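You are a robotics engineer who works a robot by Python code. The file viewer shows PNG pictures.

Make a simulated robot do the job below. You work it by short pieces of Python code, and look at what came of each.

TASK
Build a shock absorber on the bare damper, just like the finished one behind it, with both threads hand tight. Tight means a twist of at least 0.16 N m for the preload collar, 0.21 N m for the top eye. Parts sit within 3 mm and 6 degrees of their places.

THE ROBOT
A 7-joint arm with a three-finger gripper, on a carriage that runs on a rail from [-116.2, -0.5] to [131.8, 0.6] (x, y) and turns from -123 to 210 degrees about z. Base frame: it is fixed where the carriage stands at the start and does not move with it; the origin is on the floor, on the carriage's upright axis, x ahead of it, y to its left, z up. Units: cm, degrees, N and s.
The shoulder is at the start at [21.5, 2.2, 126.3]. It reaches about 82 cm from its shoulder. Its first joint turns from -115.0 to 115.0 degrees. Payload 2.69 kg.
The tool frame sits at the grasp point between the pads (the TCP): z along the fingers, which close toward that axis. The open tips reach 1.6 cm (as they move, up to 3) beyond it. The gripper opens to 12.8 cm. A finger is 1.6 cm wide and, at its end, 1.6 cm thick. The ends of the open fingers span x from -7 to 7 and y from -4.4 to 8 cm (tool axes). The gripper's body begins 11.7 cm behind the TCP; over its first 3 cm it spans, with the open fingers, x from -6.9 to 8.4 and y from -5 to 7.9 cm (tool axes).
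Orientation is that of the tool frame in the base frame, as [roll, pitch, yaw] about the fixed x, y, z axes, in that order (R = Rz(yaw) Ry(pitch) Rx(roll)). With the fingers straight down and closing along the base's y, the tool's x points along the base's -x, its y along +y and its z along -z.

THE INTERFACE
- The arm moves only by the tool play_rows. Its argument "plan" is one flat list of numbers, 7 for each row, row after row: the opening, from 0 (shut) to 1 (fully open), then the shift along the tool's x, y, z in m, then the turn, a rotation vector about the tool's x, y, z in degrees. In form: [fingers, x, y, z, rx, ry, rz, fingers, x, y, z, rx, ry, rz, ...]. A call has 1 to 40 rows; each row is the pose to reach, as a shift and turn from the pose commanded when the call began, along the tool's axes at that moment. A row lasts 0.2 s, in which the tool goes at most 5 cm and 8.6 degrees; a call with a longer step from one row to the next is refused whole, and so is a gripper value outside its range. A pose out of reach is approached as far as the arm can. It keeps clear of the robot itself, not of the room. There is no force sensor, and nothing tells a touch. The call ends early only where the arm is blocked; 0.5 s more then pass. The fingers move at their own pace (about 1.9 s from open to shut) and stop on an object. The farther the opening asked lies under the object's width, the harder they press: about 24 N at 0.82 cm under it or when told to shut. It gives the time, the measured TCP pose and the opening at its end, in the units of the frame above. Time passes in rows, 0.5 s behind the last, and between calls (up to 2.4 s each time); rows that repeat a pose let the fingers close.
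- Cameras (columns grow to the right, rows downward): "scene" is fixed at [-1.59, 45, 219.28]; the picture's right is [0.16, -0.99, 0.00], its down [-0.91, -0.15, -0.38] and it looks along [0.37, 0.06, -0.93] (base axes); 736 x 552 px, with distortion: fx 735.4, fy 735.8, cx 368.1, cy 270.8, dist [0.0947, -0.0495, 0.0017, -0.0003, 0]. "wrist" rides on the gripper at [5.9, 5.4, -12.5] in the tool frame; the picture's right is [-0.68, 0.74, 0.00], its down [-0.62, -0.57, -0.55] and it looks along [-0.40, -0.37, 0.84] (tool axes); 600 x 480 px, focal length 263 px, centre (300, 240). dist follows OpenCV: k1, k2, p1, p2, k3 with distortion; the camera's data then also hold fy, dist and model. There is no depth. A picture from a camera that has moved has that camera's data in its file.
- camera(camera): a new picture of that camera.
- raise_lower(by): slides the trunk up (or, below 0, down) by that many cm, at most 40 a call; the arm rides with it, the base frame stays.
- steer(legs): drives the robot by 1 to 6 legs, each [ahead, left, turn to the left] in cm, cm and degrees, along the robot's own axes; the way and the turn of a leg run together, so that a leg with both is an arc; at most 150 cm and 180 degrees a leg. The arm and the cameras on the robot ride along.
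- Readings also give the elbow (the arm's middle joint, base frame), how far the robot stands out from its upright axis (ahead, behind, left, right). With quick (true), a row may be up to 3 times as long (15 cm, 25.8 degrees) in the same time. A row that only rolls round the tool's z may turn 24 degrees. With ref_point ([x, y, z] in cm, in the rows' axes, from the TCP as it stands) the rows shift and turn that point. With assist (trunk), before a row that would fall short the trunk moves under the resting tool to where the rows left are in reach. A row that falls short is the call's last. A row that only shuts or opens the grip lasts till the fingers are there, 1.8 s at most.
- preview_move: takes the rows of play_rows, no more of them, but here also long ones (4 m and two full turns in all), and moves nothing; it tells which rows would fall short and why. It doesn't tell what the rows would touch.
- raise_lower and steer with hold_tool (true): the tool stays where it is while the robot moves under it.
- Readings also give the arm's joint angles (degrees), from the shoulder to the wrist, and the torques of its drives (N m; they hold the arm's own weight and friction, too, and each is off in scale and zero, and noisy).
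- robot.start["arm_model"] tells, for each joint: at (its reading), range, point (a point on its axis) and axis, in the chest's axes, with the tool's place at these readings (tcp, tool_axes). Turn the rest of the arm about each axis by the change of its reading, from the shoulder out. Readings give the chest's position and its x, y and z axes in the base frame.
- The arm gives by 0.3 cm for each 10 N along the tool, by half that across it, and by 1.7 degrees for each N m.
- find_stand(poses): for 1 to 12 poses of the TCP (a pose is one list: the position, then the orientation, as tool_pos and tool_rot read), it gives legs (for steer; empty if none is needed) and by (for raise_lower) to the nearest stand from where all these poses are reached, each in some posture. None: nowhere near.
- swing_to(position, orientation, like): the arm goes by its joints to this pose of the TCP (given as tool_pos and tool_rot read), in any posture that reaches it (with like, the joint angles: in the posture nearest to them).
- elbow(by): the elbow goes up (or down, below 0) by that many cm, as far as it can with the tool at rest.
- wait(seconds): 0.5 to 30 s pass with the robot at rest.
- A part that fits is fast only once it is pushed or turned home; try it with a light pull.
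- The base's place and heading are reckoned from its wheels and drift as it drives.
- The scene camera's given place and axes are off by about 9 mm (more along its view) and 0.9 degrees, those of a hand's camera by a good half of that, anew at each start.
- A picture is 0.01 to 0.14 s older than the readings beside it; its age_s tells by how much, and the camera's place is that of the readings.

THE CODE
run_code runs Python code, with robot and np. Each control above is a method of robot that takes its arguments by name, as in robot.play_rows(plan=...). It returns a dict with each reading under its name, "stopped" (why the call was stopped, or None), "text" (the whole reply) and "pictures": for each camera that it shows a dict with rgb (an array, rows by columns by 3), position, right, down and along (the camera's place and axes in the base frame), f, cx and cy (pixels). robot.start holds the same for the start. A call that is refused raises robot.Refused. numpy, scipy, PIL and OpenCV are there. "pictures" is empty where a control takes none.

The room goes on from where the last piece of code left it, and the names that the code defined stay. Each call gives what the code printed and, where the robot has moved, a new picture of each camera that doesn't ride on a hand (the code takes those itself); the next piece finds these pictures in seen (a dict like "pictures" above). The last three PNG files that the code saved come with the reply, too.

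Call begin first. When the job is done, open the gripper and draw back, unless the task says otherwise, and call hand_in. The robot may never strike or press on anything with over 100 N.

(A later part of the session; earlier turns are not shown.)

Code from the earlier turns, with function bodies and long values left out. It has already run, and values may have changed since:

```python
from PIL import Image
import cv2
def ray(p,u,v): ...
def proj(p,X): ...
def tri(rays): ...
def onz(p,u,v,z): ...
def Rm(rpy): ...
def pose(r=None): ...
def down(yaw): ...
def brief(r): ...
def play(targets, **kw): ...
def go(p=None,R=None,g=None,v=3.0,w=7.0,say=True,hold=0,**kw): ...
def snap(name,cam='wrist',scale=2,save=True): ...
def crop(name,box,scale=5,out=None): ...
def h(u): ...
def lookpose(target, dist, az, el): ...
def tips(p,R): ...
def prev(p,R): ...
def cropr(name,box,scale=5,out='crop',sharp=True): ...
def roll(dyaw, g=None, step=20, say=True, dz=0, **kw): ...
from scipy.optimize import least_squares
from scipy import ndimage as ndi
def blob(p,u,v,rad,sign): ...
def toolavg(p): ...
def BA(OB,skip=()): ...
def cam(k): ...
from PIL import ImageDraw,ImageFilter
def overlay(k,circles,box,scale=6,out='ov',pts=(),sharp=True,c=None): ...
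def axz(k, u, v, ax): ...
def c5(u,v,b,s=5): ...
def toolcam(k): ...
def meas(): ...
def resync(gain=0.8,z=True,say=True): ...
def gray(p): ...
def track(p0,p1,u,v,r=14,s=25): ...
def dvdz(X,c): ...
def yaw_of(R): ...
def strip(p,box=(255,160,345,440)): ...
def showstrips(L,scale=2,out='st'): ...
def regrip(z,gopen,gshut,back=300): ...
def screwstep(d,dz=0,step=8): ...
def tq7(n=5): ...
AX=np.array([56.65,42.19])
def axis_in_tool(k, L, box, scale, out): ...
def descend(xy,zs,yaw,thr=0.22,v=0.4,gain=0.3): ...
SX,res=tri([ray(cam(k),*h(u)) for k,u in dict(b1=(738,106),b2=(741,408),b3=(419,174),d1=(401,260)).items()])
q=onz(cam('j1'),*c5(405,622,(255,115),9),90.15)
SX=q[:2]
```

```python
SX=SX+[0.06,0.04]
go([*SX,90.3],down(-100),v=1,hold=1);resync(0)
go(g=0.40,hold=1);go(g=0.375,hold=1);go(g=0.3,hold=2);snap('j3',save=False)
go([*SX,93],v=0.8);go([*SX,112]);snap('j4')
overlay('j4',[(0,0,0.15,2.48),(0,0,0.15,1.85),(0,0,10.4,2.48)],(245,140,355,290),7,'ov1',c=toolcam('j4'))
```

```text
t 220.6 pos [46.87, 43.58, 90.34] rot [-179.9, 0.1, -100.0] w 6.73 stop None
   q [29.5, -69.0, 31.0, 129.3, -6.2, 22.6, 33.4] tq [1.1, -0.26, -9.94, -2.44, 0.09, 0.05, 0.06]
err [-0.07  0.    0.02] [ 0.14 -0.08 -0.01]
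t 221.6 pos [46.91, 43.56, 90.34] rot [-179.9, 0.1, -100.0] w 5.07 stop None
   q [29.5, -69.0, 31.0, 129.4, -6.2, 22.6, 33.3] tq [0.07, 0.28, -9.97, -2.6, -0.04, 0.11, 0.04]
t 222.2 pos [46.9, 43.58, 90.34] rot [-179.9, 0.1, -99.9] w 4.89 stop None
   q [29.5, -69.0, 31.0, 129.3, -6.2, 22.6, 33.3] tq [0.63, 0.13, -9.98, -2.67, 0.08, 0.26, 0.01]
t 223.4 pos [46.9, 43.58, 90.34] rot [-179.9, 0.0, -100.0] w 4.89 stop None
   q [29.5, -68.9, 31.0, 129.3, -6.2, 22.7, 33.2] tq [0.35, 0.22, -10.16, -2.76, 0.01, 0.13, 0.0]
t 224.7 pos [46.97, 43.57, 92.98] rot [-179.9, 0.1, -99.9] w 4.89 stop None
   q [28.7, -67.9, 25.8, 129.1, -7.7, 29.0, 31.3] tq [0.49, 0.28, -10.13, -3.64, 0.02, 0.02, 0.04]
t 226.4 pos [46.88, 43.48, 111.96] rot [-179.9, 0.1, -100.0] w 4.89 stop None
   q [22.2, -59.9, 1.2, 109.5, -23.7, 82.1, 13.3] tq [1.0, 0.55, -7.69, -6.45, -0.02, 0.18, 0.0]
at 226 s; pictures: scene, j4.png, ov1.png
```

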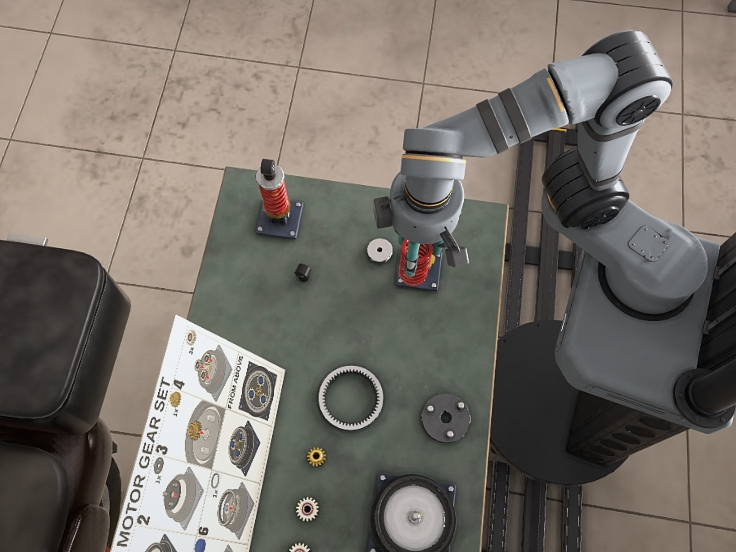

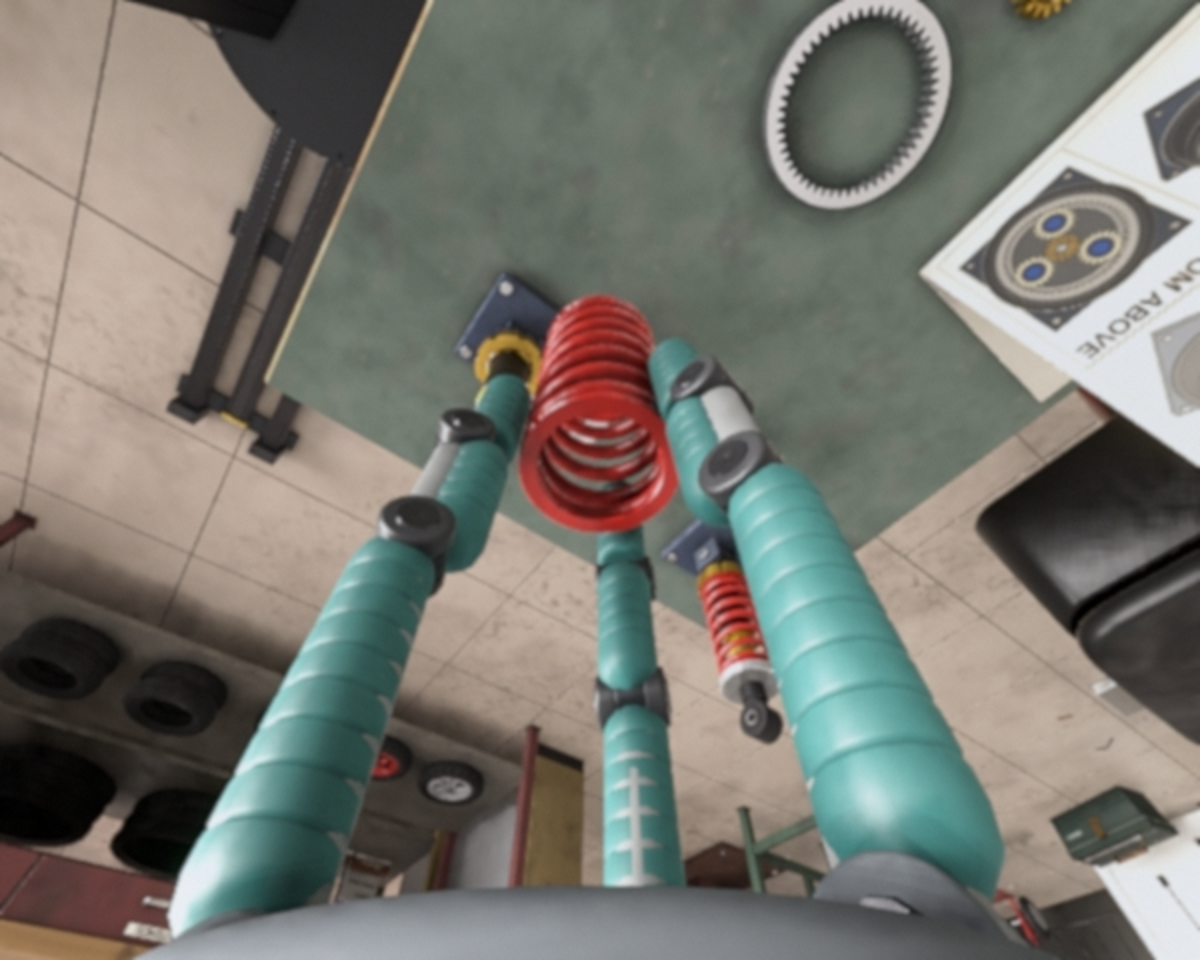

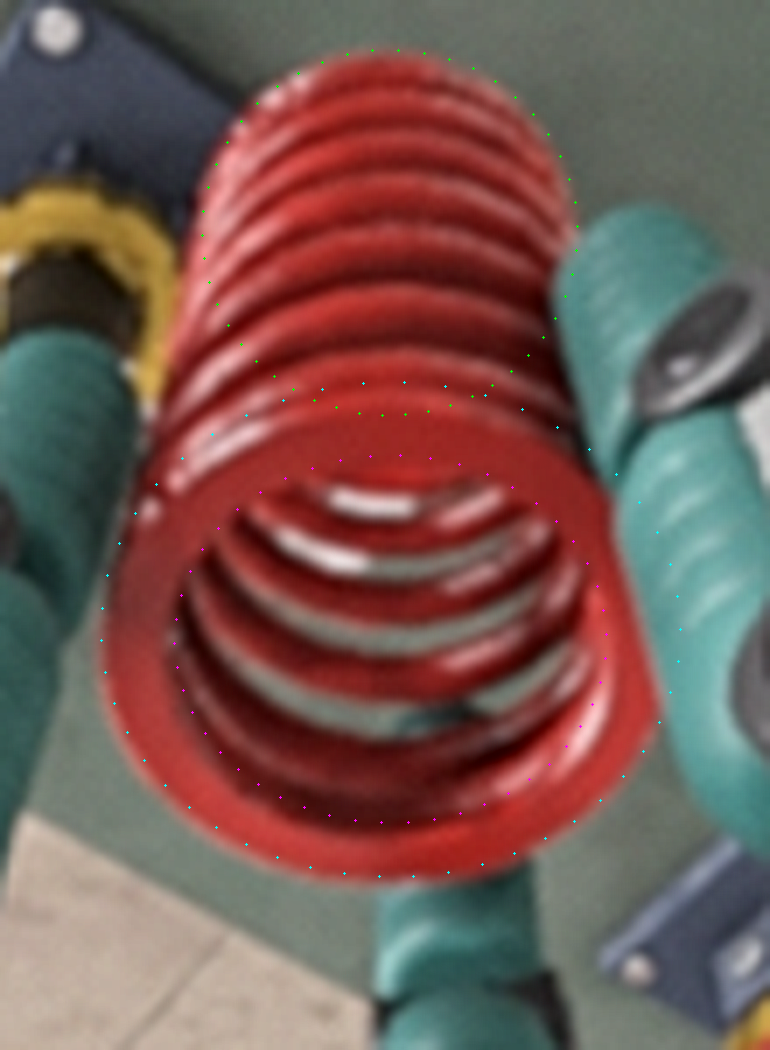

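```python
go([*AX,112],down(-100),hold=1);resync(0.7);go([*AX,107],down(-100),v=1.5,hold=1);resync(0.5)
ok=descend(AX,[105.6,104.6,103.5,102,100.5,99,98.2,97.9,97.7,97.5,97.3,97.1,96.9,96.7],-100,thr=0.2,v=0.6)
snap('j5')
```

```text
t 227.8 pos [56.81, 42.31, 112.0] rot [179.9, -0.3, -100.1] w 4.89 stop None
   q [33.8, -55.5, -1.8, 112.7, -23.3, 82.0, -2.9] tq [0.4, -0.07, -6.62, -6.45, -0.07, 0.22, 0.04]
err [0.1  0.12 0.02] [-0.26  0.13 -0.01]
t 228.9 pos [56.66, 42.15, 106.88] rot [179.9, 0.2, -99.9] w 4.89 stop None
   q [37.3, -60.7, 2.5, 120.8, -18.1, 66.2, 4.3] tq [0.89, 0.7, -7.7, -5.75, 0.05, 0.18, 0.01]
err [-0.06 -0.06 -0.1 ] [0.28 0.1  0.06]
z 105.60 meas [ 56.59  42.23 105.56] dz -0.04 w 4.89 tq [-7.84, -5.38, 0.07, 0.09]
z 104.60 meas [ 56.58  42.32 104.64] dz 0.04 w 4.89 tq [-7.83, -5.76, -0.01, 0.18]
z 103.50 meas [ 56.6   42.22 103.49] dz -0.01 w 4.89 tq [-8.21, -5.1, 0.07, 0.09]
z 102.00 meas [ 56.62  42.17 102.06] dz 0.06 w 4.89 tq [-8.26, -5.11, 0.06, 0.09]
z 100.50 meas [ 56.7   42.23 100.48] dz -0.02 w 4.89 tq [-8.61, -4.72, 0.1, 0.04]
z 99.00 meas [56.74 42.14 99.04] dz 0.04 w 4.89 tq [-8.17, -4.86, 0.06, 0.03]
z 98.20 meas [56.7  42.14 98.17] dz -0.03 w 4.89 tq [-8.21, -4.74, 0.04, 0.07]
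z 97.90 meas [56.57 42.3  97.89] dz -0.01 w 4.89 tq [-8.32, -4.69, 0.08, -0.01]
z 97.70 meas [56.63 42.22 97.7 ] dz 0.00 w 4.89 tq [-9.01, -4.2, 0.07, 0.03]
z 97.50 meas [56.62 42.31 97.43] dz -0.07 w 4.89 tq [-8.46, -3.99, 0.07, 0.02]
z 97.30 meas [56.59 42.05 97.2 ] dz -0.10 w 4.89 tq [-8.64, -4.5, 0.05, 0.18]
z 97.10 meas [56.7  42.22 97.13] dz 0.03 w 4.89 tq [-8.52, -4.28, -0.1, 0.0]
z 96.90 meas [56.66 42.18 97.16] dz 0.26 w 4.89 tq [-7.78, -3.37, -0.12, 0.13]
contact
at 239 s; pictures: scene, j5.png
```

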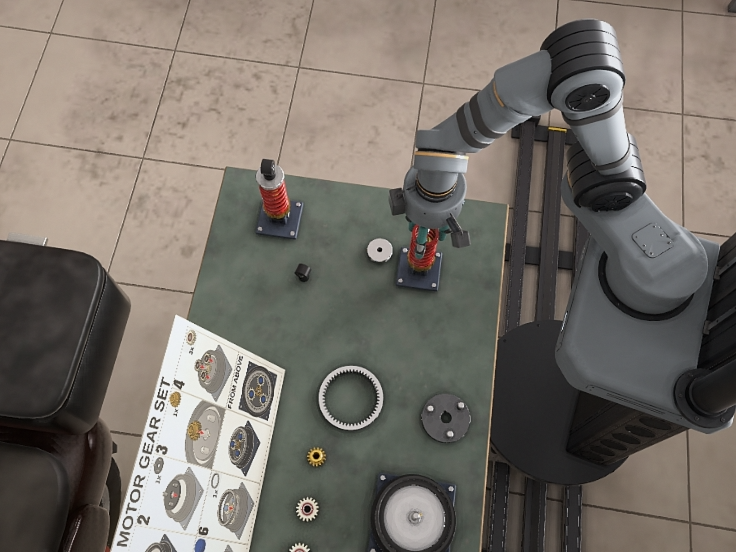

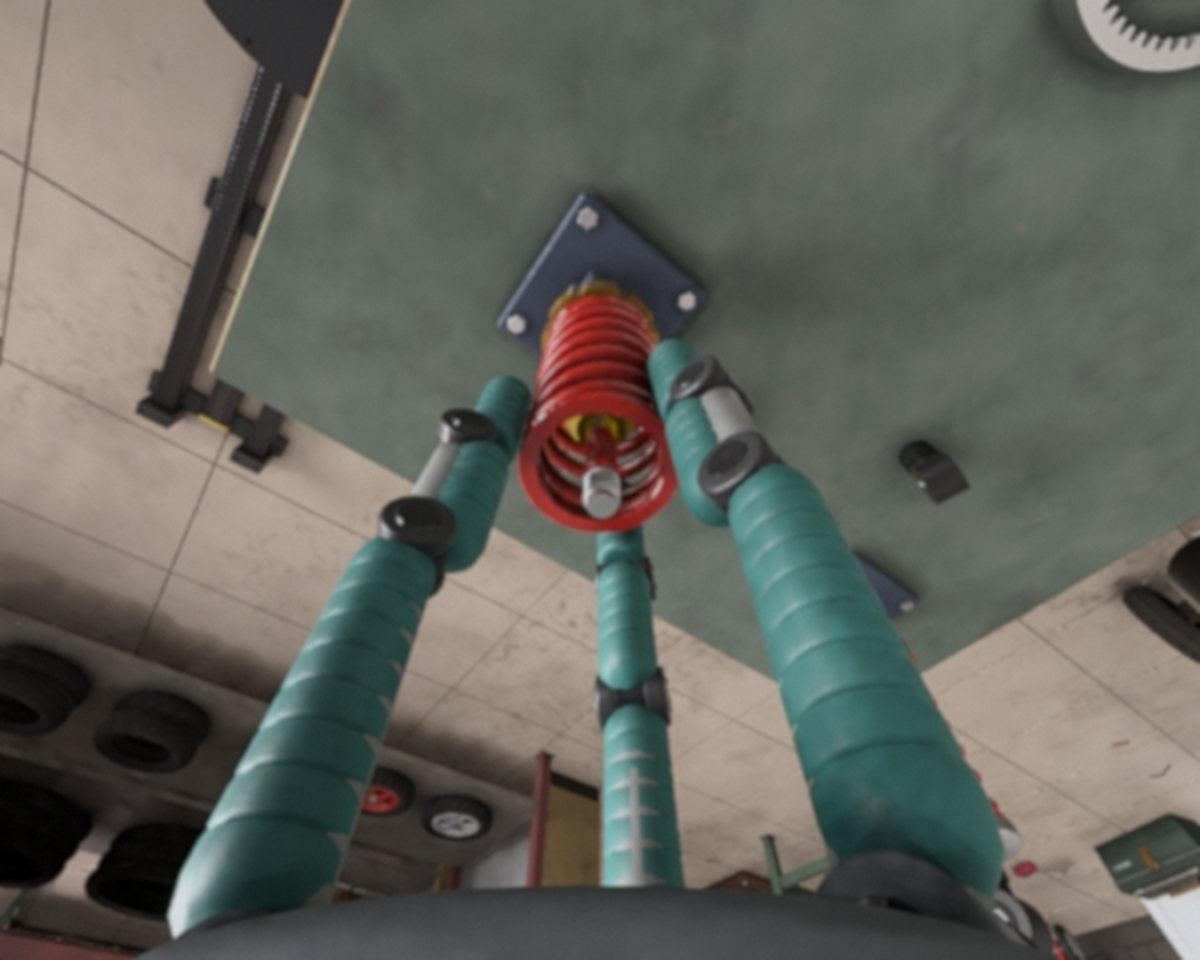

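```python
go([*AX,97.1],say=False);go(g=0.52,hold=2);snap('j6',save=False);go([*AX,101],v=1,say=False);go([*AX,105])
TX=np.array([59.29,50.64])
roll(-90,say=False);go([*TX,105],down(170));resync(0.7);go([*TX,90],down(170),v=2,hold=1);snap('k1');resync(0.6)
overlay('k1',[(*TX,81.1,2.6),(*TX,81.1,.5),(*TX,80.35,2.6)],(255,130,345,220),9,'ov1')
overlay('k1',[(*AX,97,2.48),(*AX,86.7,2.68)],(130,200,420,480),3,'ov2')
```

```text
t 240.4 pos [56.73, 42.09, 97.08] rot [179.9, 0.2, -100.0] w 6.59 stop None
   q [38.7, -62.1, 15.6, 132.4, -9.5, 37.0, 12.9] tq [0.5, 0.39, -8.07, -3.97, 0.05, 0.11, 0.01]
t 242.5 pos [56.72, 42.09, 104.99] rot [179.9, 0.0, -99.9] w 6.59 stop None
   q [36.6, -59.4, 4.0, 124.0, -16.2, 60.7, 5.4] tq [0.23, 0.39, -6.78, -5.21, -0.04, 0.09, 0.04]
t 244.9 pos [59.48, 50.62, 104.86] rot [-179.5, 0.0, 170.2] w 6.59 stop None
   q [28.0, -40.6, 15.9, 107.8, -18.1, 66.6, 83.3] tq [0.25, -0.36, -9.68, -5.03, 0.09, 0.07, 0.04]
err [0.16 0.02 0.  ] [-0.46  0.03  0.19]
t 246.9 pos [59.29, 50.64, 89.91] rot [179.9, 0.0, 170.2] w 6.59 stop None
   q [29.4, -42.9, 35.6, 119.2, -7.4, 29.1, 94.9] tq [0.94, -0.16, -11.0, -3.05, 0.11, 0.01, 0.09]
err [-0.08  0.05 -0.04] [ 0.12 -0.06  0.22]
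at 247 s; pictures: scene, k1.png, ov1.png, ov2.png
```

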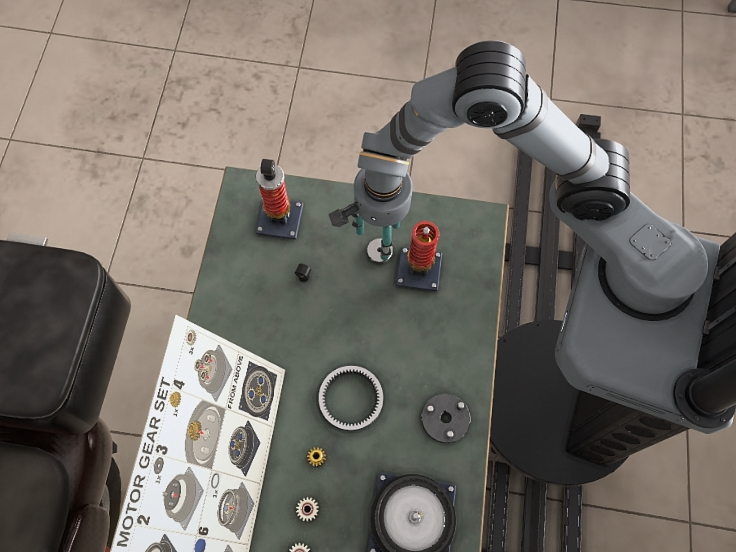

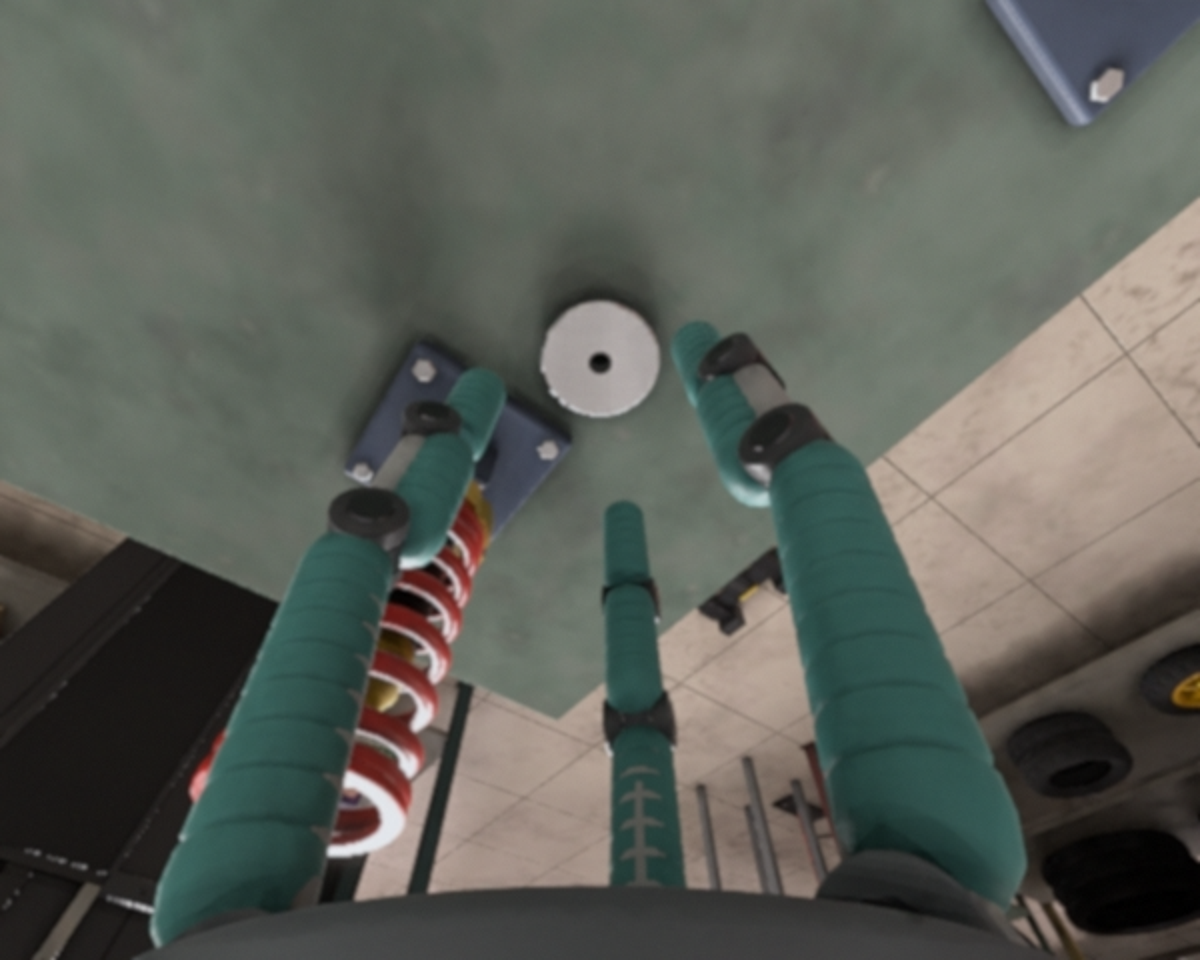

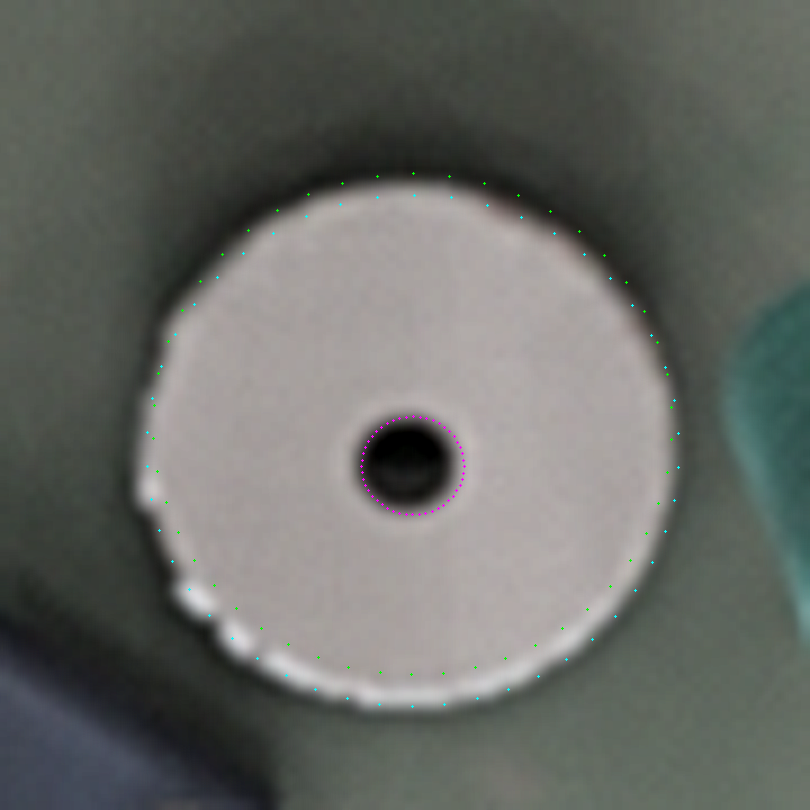

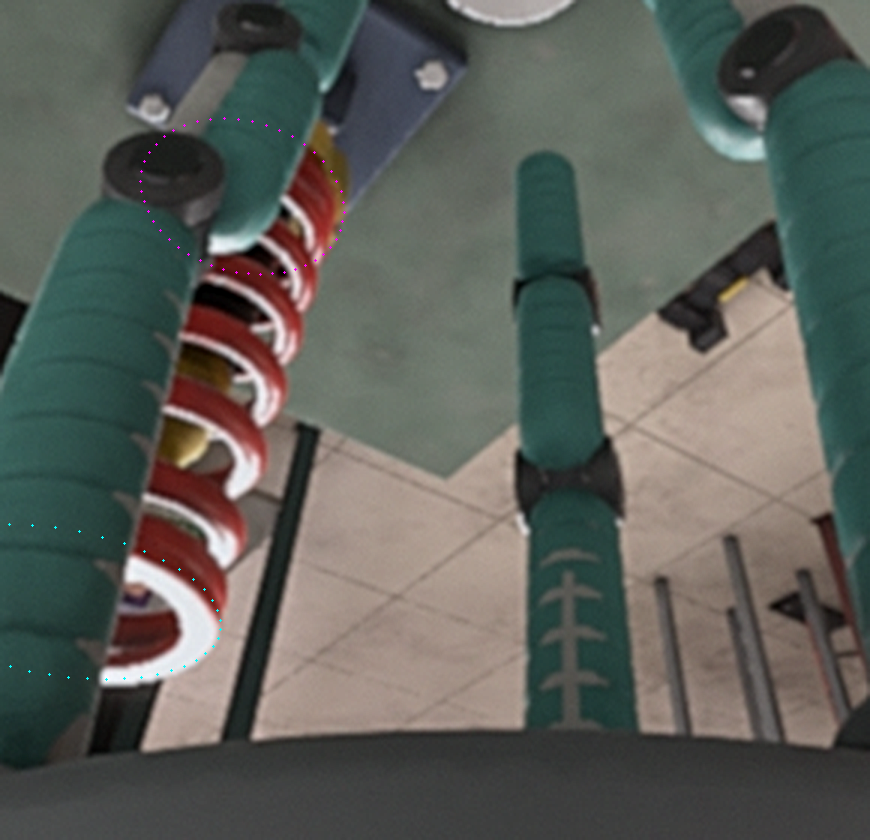

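```python
TX=np.array([59.26,50.62])
go(g=0.5,say=False)
ok=descend(TX,[87,85.5,84.5,83.6,83.2,82.98],170,thr=0.2,v=0.7)
snap('k2')
if ok:
    go(g=0.39,hold=2);go(g=0.3,hold=2);resync(0);snap('k3',save=False)
    go([*TX,85],v=0.7);snap('k4',save=False)
    overlay('k4',[(0,0,1.9,2.6),(0,0,1.9,.52),(0,0,2.65,2.6)],(245,160,355,270),8,'ov1',c=toolcam('k4'))
```

```text
z 87.00 meas [59.26 50.78 87.  ] dz -0.00 w 6.41 tq [-11.84, -2.87, 0.09, -0.02]
z 85.50 meas [59.2  50.61 85.47] dz -0.03 w 6.41 tq [-12.28, -2.85, 0.01, 0.18]
z 84.50 meas [59.23 50.63 84.62] dz 0.12 w 6.41 tq [-12.51, -2.46, 0.08, 0.0]
z 83.60 meas [59.27 50.65 83.65] dz 0.05 w 6.41 tq [-12.19, -2.33, 0.02, 0.04]
z 83.20 meas [59.25 50.61 83.28] dz 0.08 w 6.41 tq [-12.57, -2.11, 0.06, 0.01]
z 82.98 meas [59.17 50.62 83.04] dz 0.06 w 6.41 tq [-12.2, -2.5, 0.09, 0.0]
t 253.7 pos [59.14, 50.63, 82.96] rot [179.9, 0.1, 169.7] w 5.13 stop None
   q [31.3, -45.4, 48.0, 117.6, -4.2, 16.6, 99.2] tq [0.5, 0.16, -12.13, -2.23, -0.03, 0.07, 0.08]
t 254.9 pos [59.34, 50.69, 83.01] rot [179.9, 0.1, 169.7] w 5.06 stop None
   q [31.2, -45.3, 48.1, 117.3, -4.3, 16.8, 99.1] tq [0.57, 0.23, -12.13, -2.15, 0.0, 0.08, 0.03]
err [0.06 0.07 0.05] [ 0.1  -0.13 -0.21]
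t 256.0 pos [59.3, 50.67, 85.11] rot [179.9, 0.1, 169.7] w 5.06 stop None
   q [31.0, -45.0, 44.2, 118.4, -5.1, 20.0, 98.2] tq [0.06, 0.14, -11.82, -2.87, -0.02, 0.14, 0.07]
at 256 s; pictures: scene, k2.png, ov1.png
```

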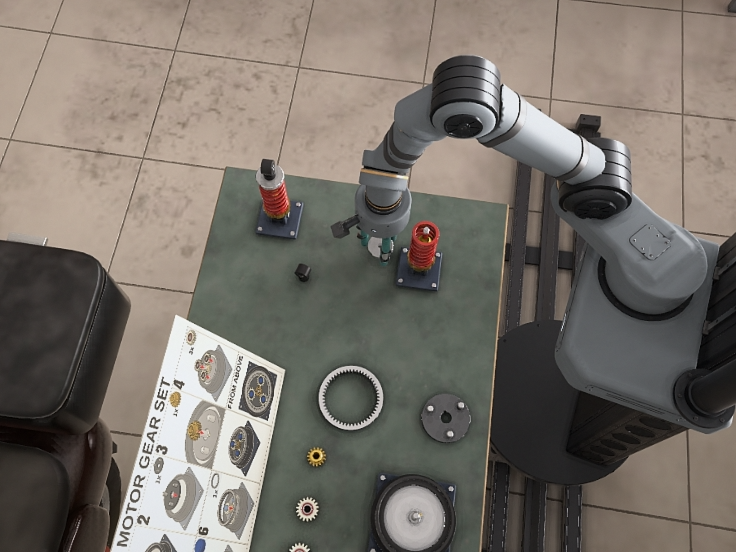

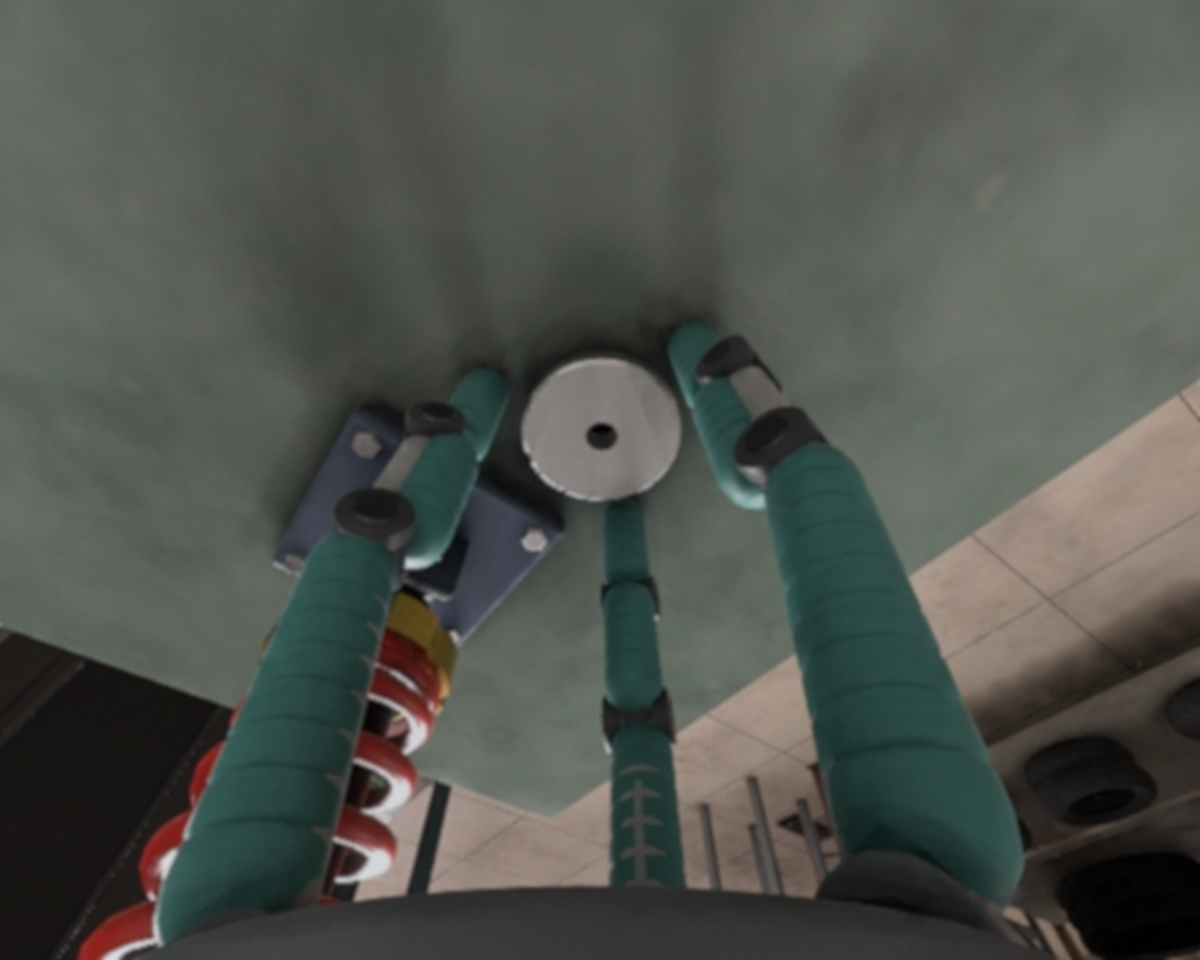

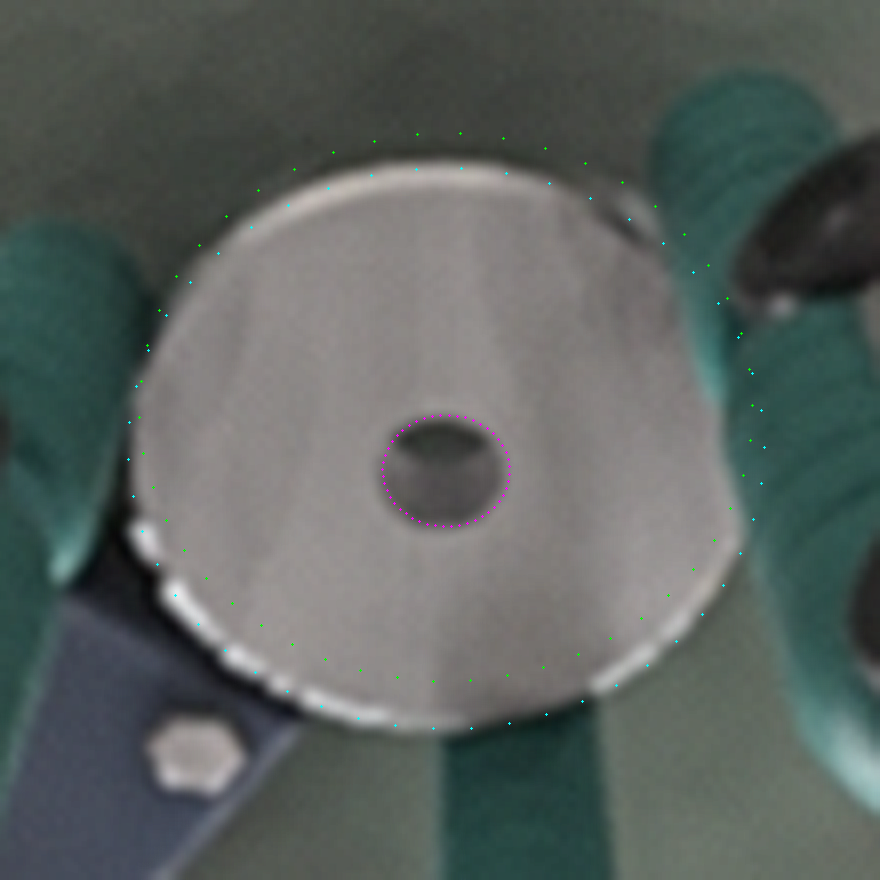

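```python
go([TX[0]+0.2,TX[1]+0.6,90],v=1.5,say=False);go([TX[0]+0.2,TX[1]+0.6,105]);go([*AX,105],down(170),hold=1);resync(0.7)
go([*AX,104],down(170),v=0.5,hold=1);resync(0.5)
ok=descend(AX,[103.3,102.9,102.6,102.35,102.1,101.85,101.6,101.3,101.0,100.7,100.4,100.15,99.9,99.7,99.5,99.3],170,thr=0.2,v=0.4)
snap('k5')
```

```text
t 258.7 pos [59.48, 51.04, 104.99] rot [179.9, 0.1, 169.7] w 5.06 stop None
   q [26.2, -38.0, 15.3, 107.8, -18.2, 66.7, 82.8] tq [0.07, 0.36, -9.56, -5.83, -0.02, -0.03, 0.07]
t 260.0 pos [56.67, 42.08, 104.9] rot [180.0, 0.1, 169.7] w 5.06 stop None
   q [29.0, -49.3, 1.0, 128.0, -16.0, 59.5, 93.5] tq [0.73, 0.43, -6.4, -5.54, 0.07, 0.2, 0.0]
err [ 0.01 -0.04 -0.  ] [-0.01 -0.09 -0.28]
t 260.7 pos [56.57, 42.17, 104.0] rot [179.9, 0.1, 169.7] w 5.06 stop None
   q [28.9, -49.2, 2.1, 129.4, -15.1, 56.5, 94.4] tq [0.55, 0.1, -6.21, -4.69, 0.09, 0.05, 0.08]
err [-0.06  0.02  0.02] [ 0.06 -0.09 -0.22]
z 103.30 meas [ 56.59  42.1  103.27] dz -0.03 w 5.06 tq [-6.73, -5.04, 0.08, 0.05]
z 102.90 meas [ 56.71  42.28 102.91] dz 0.01 w 5.06 tq [-6.49, -4.5, 0.05, -0.01]
z 102.60 meas [ 56.67  42.27 102.61] dz 0.01 w 5.06 tq [-6.69, -4.56, 0.05, 0.02]
z 102.35 meas [ 56.69  42.22 102.33] dz -0.02 w 5.06 tq [-6.69, -4.42, 0.06, -0.03]
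z 102.10 meas [ 56.56  42.14 102.09] dz -0.01 w 5.06 tq [-6.83, -4.93, -0.08, 0.12]
z 101.85 meas [ 56.74  42.19 101.83] dz -0.02 w 5.06 tq [-6.2, -4.35, -0.02, 0.42]
z 101.60 meas [ 56.64  42.15 101.66] dz 0.06 w 5.06 tq [-6.64, -4.51, -0.02, 0.21]
z 101.30 meas [ 56.65  42.15 101.27] dz -0.03 w 5.06 tq [-7.02, -4.3, 0.08, 0.02]
z 101.00 meas [ 56.65  42.16 101.11] dz 0.11 w 5.06 tq [-6.84, -4.2, 0.02, 0.0]
z 100.70 meas [ 56.66  42.23 100.72] dz 0.02 w 5.06 tq [-7.2, -4.25, 0.08, 0.06]
z 100.40 meas [ 56.67  42.2  100.33] dz -0.07 w 5.06 tq [-6.69, -4.58, -0.03, 0.19]
z 100.15 meas [ 56.65  42.24 100.1 ] dz -0.05 w 5.06 tq [-6.86, -4.15, 0.07, 0.05]
z 99.90 meas [56.58 42.3  99.96] dz 0.06 w 5.06 tq [-6.86, -4.21, 0.06, 0.06]
z 99.70 meas [56.71 42.2  99.83] dz 0.13 w 5.06 tq [-5.85, -3.14, -0.02, 0.56]
z 99.50 meas [56.72 42.2  99.82] dz 0.32 w 5.06 tq [-4.81, -1.98, 0.01, 0.6]
contact
at 269 s; pictures: scene, k5.png
```

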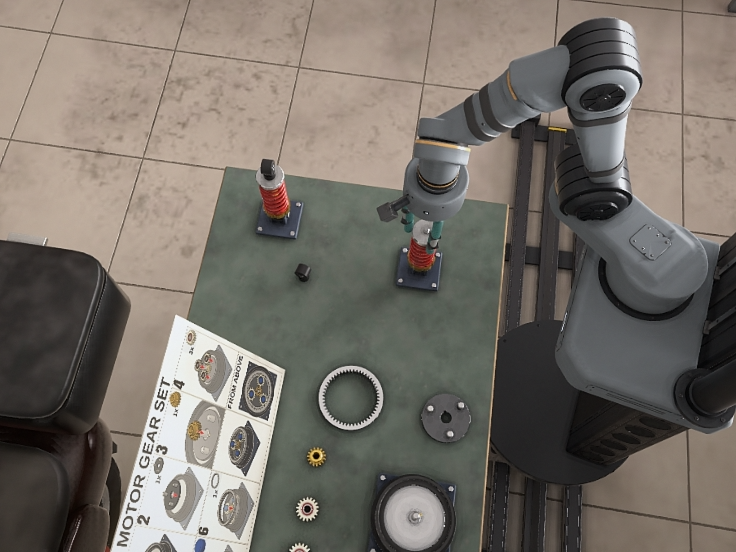

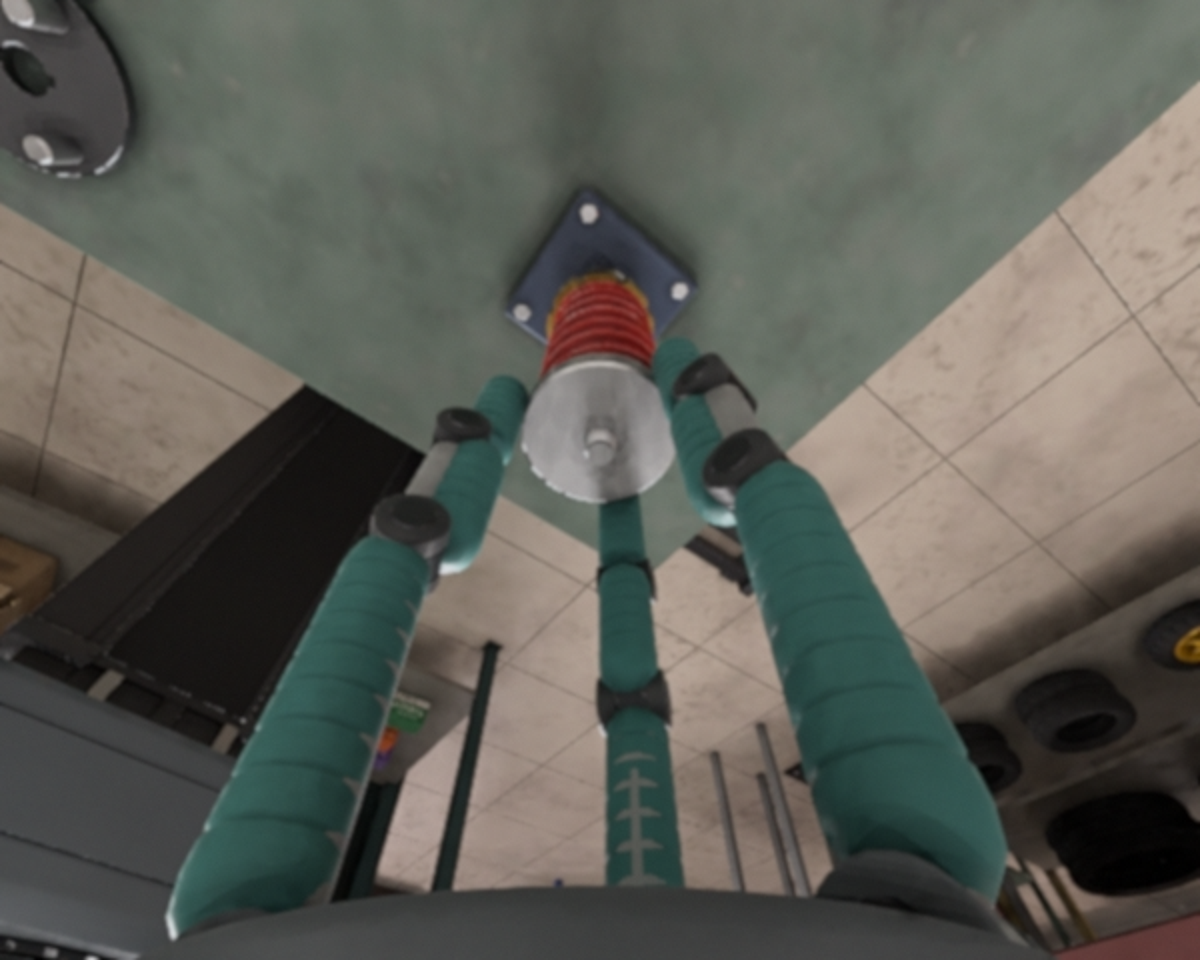

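```python
go([*AX,99.8],say=False);go(g=0.52,hold=2);snap('k6',save=False);go([*AX,102],v=1,say=False);go([*AX,106])
EX,res=tri([ray(cam('f5'),*h((70,258))),ray(cam('e3'),*h((762,768))),ray(cam('h3'),*h((205,712)))]);print(EX,res)
go([50,58,106],down(-135),g=0.6);resync(0.6)
go([EX[0],EX[1],106],down(-135));go([EX[0],EX[1],90],down(-135),hold=1);snap('m1');resync(0.6)
cropr('m1',(260,140,340,220),10,'ov1')
```

```text
t 271.0 pos [56.72, 42.03, 99.82] rot [179.9, 0.0, 170.3] w 6.61 stop None
   q [29.0, -49.2, 7.7, 135.1, -11.2, 43.1, 97.8] tq [0.55, 0.38, -6.81, -4.2, 0.03, 0.11, 0.01]
t 272.8 pos [56.79, 42.16, 105.98] rot [179.8, -0.1, 170.4] w 6.61 stop None
   q [28.2, -48.1, -0.7, 127.2, -16.8, 62.4, 91.7] tq [0.68, 0.72, -6.37, -5.49, -0.06, 0.11, -0.02]
[52.10356445 63.95741979 80.86053154] [np.float64(0.04884479392178796), np.float64(0.057342357182179), np.float64(0.037633395515490595)]
t 274.9 pos [49.92, 57.81, 105.99] rot [179.8, -0.1, -134.8] w 7.73 stop None
   q [17.5, -40.3, 26.6, 87.5, -21.7, 77.5, 34.6] tq [0.94, -0.24, -12.09, -5.49, 0.12, 0.06, 0.06]
err [-0.07 -0.15  0.07] [0.13 0.16 0.2 ]
t 275.9 pos [52.1, 63.84, 106.08] rot [179.8, -0.3, -134.8] w 7.73 stop None
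   q [12.5, -29.4, 37.5, 68.1, -25.7, 88.6, 24.6] tq [1.08, -0.15, -14.05, -5.64, 0.12, 0.07, 0.09]
t 277.5 pos [52.19, 63.89, 90.01] rot [-180.0, 0.2, -134.9] w 7.73 stop None
   q [20.2, -39.7, 53.1, 78.6, -15.3, 56.4, 38.5] tq [0.97, -0.26, -14.76, -4.75, 0.08, 0.04, 0.07]
err [-0.   -0.11  0.01] [ 0.13 -0.17  0.13]
at 278 s; pictures: scene, m1.png, ov1.png
```

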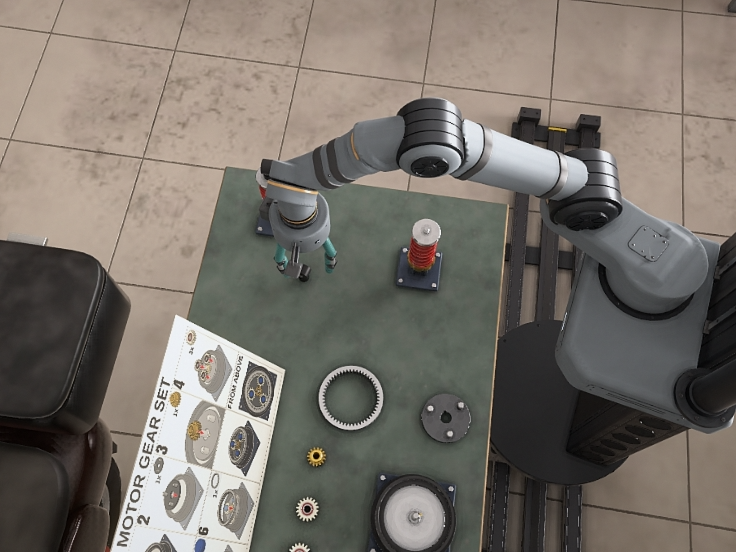

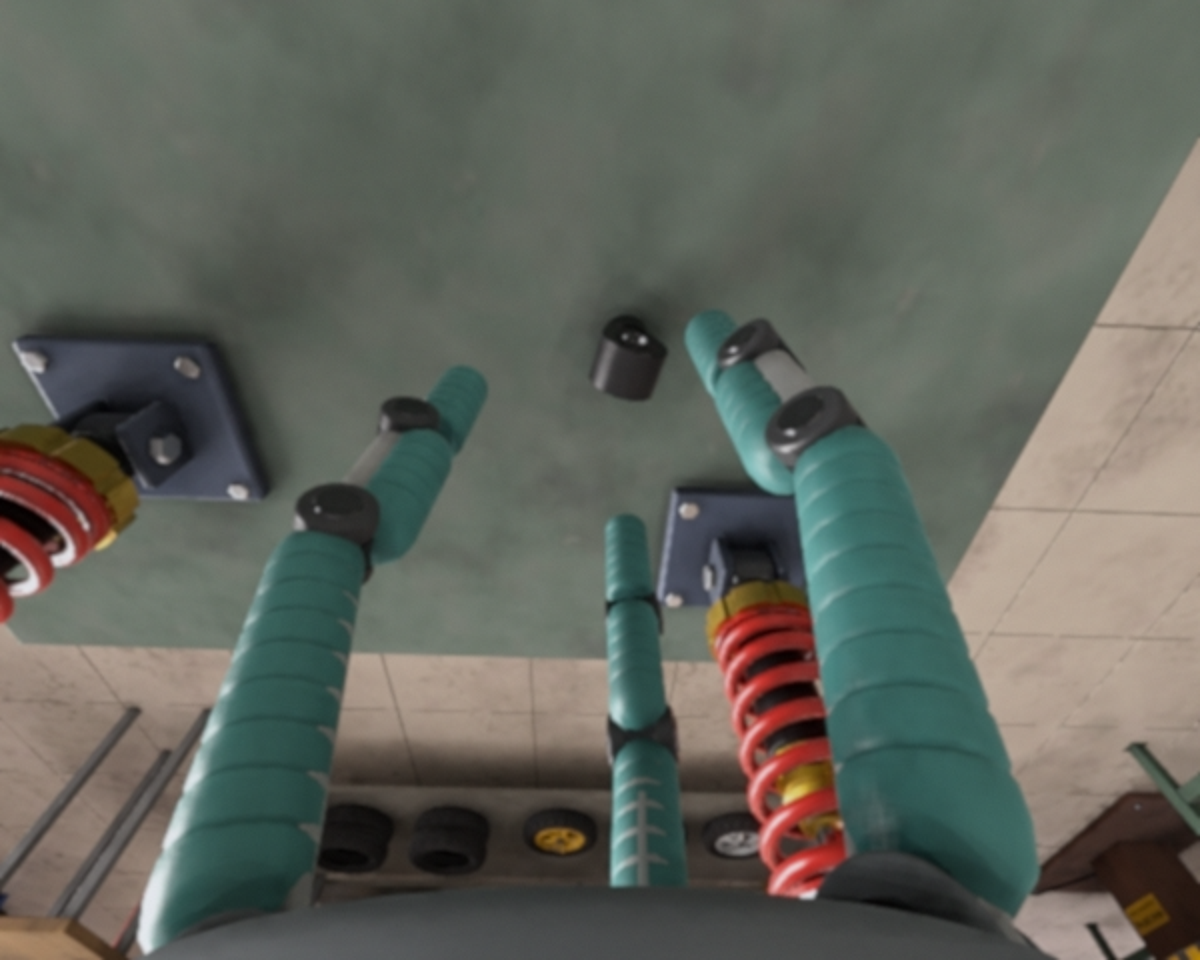

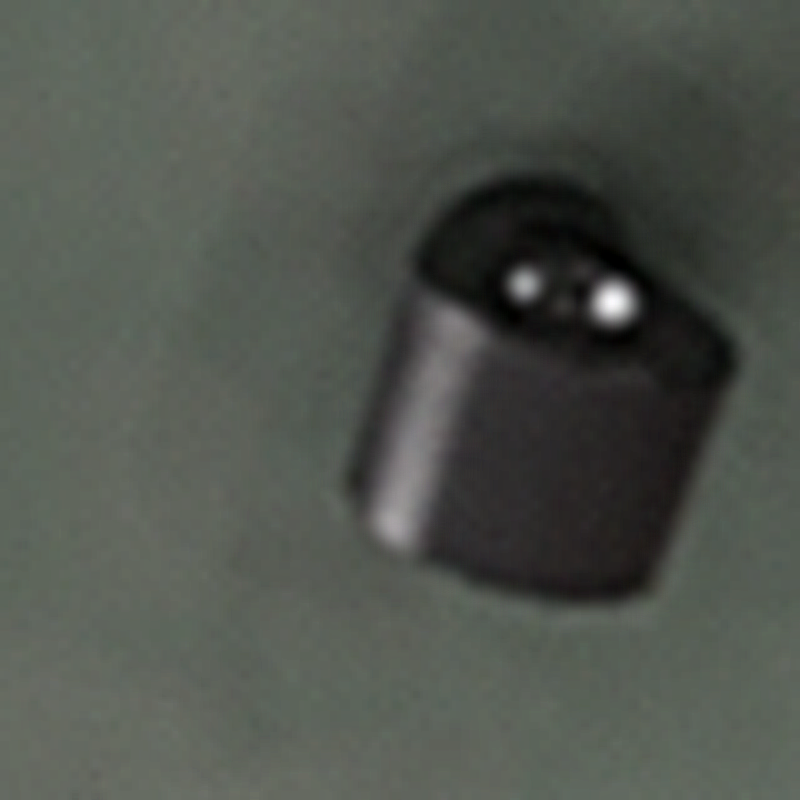

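```python
go([52.0,65.0,89],down(-135),say=False)
roll(55,say=False);snap('m2',save=False);roll(55,say=False);snap('m3',save=False);roll(-110,say=False)
def eye_pts(x,y,az,zc,Rr,hw,rn,z0,M=np.eye(3)):
    a=np.linspace(0,2*np.pi,48,endpoint=False);n=np.array([np.cos(az),np.sin(az),0]);t=np.array([-n[1],n[0],0]);ez=np.array([0,0,1.])
    ring=np.vstack([np.array([0,0,zc-z0])+s*hw*n+Rr*(np.outer(np.cos(a),t)+np.outer(np.sin(a),ez)) for s in(-1,1)])
    neck=np.vstack([np.stack([rn*np.cos(a),rn*np.sin(a),0*a+z],1) for z in(0,zc-z0-1.0)])
    o=np.array([x,y,z0]);return [o+ring@M.T,o+neck@M.T]
def sdist(c,parts,pts):
    d=[]
    for P_ in parts:
        hull=cv2.convexHull(proj(c,P_).astype(np.float32));d.append([-cv2.pointPolygonTest(hull,(float(u),float(v)),True) for u,v in pts])
    return np.min(d,0)
def outline(k,X,rad=45):
    c=cam(k);u,v=proj(c,X)[0].round().astype(int);x0,y0=max(0,u-rad),max(0,v-rad)
    im=c['rgb'][y0:v+rad,x0:u+rad].astype(np.float32);im=cv2.resize(im,None,fx=4,fy=4,interpolation=cv2.INTER_CUBIC);im=cv2.GaussianBlur(im,(0,0),2)
    gr=im[...,1]-(im[...,0]+im[...,2])/2
    bg=np.median(gr);m=(gr<0.35*bg).astype(np.uint8)
    lab,n=ndi.label(m);l=lab[(v-y0)*4,(u-x0)*4]
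    if l==0:l=np.bincount(lab[lab>0]).argmax()
    m=ndi.binary_fill_holes(lab==l).astype(np.uint8);cn=max(cv2.findContours(m,0,1)[0],key=len)[::6,0]
    return (cn+0.5)/4-0.5+[x0,y0]
def draw(c,parts,box,scale,pts=None,gam=0.6):
    a=(255*(c['rgb']/255.)**gam).astype(np.uint8)
    im=Image.fromarray(a).crop(box);im=im.resize((im.width*scale,im.height*scale),Image.LANCZOS);d=ImageDraw.Draw(im)
    for P_,col in zip(parts,['cyan','magenta','yellow','lime']):
        for q in (proj(c,P_)+0.5-box[:2])*scale:d.ellipse([q[0]-1,q[1]-1,q[0]+1,q[1]+1],fill=col)
    if pts is not None:
        for q in (pts+0.5-box[:2])*scale:d.point(list(q),fill='red')
    return im
def sheet(ims,nc,out):
    w,h_=ims[0].size;M=Image.new('RGB',(w*nc,h_*((len(ims)+nc-1)//nc)))
    for i,im in enumerate(ims):M.paste(im,(w*(i%nc),h_*(i//nc)))
    M.save(out+'.png')
V=['m1','m2','m3','e3','h3','f4'];E0=[52.0,65.1,83.1]
OL={k:outline(k,E0) for k in V};CAMS={k:cam(k) for k in V}
def f(x):return np.concatenate([sdist(CAMS[k],eye_pts(*x[:7],79.85),OL[k]) for k in V])
s=least_squares(f,[52.0,65.1,np.radians(-20),83.1,1.5,1.0,0.95],loss='soft_l1',f_scale=0.7,diff_step=1e-4);EY=s.x;print(EY,np.degrees(EY[2]),np.abs(s.fun).mean())
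ims=[]
for k in V:
    u,v=proj(CAMS[k],[*EY[:2],82.4])[0].round().astype(int);ims.append(draw(CAMS[k],eye_pts(*EY,79.85),(u-35,v-35,u+35,v+35),7,OL[k]))
sheet(ims,3,'m')
```

```text
[51.50587192 64.89621758 -0.22894698 83.01599595  1.29615833  0.92151056
  0.96799829] -13.117695410782952 0.5249602931928514
at 282 s; pictures: scene, m.png
```

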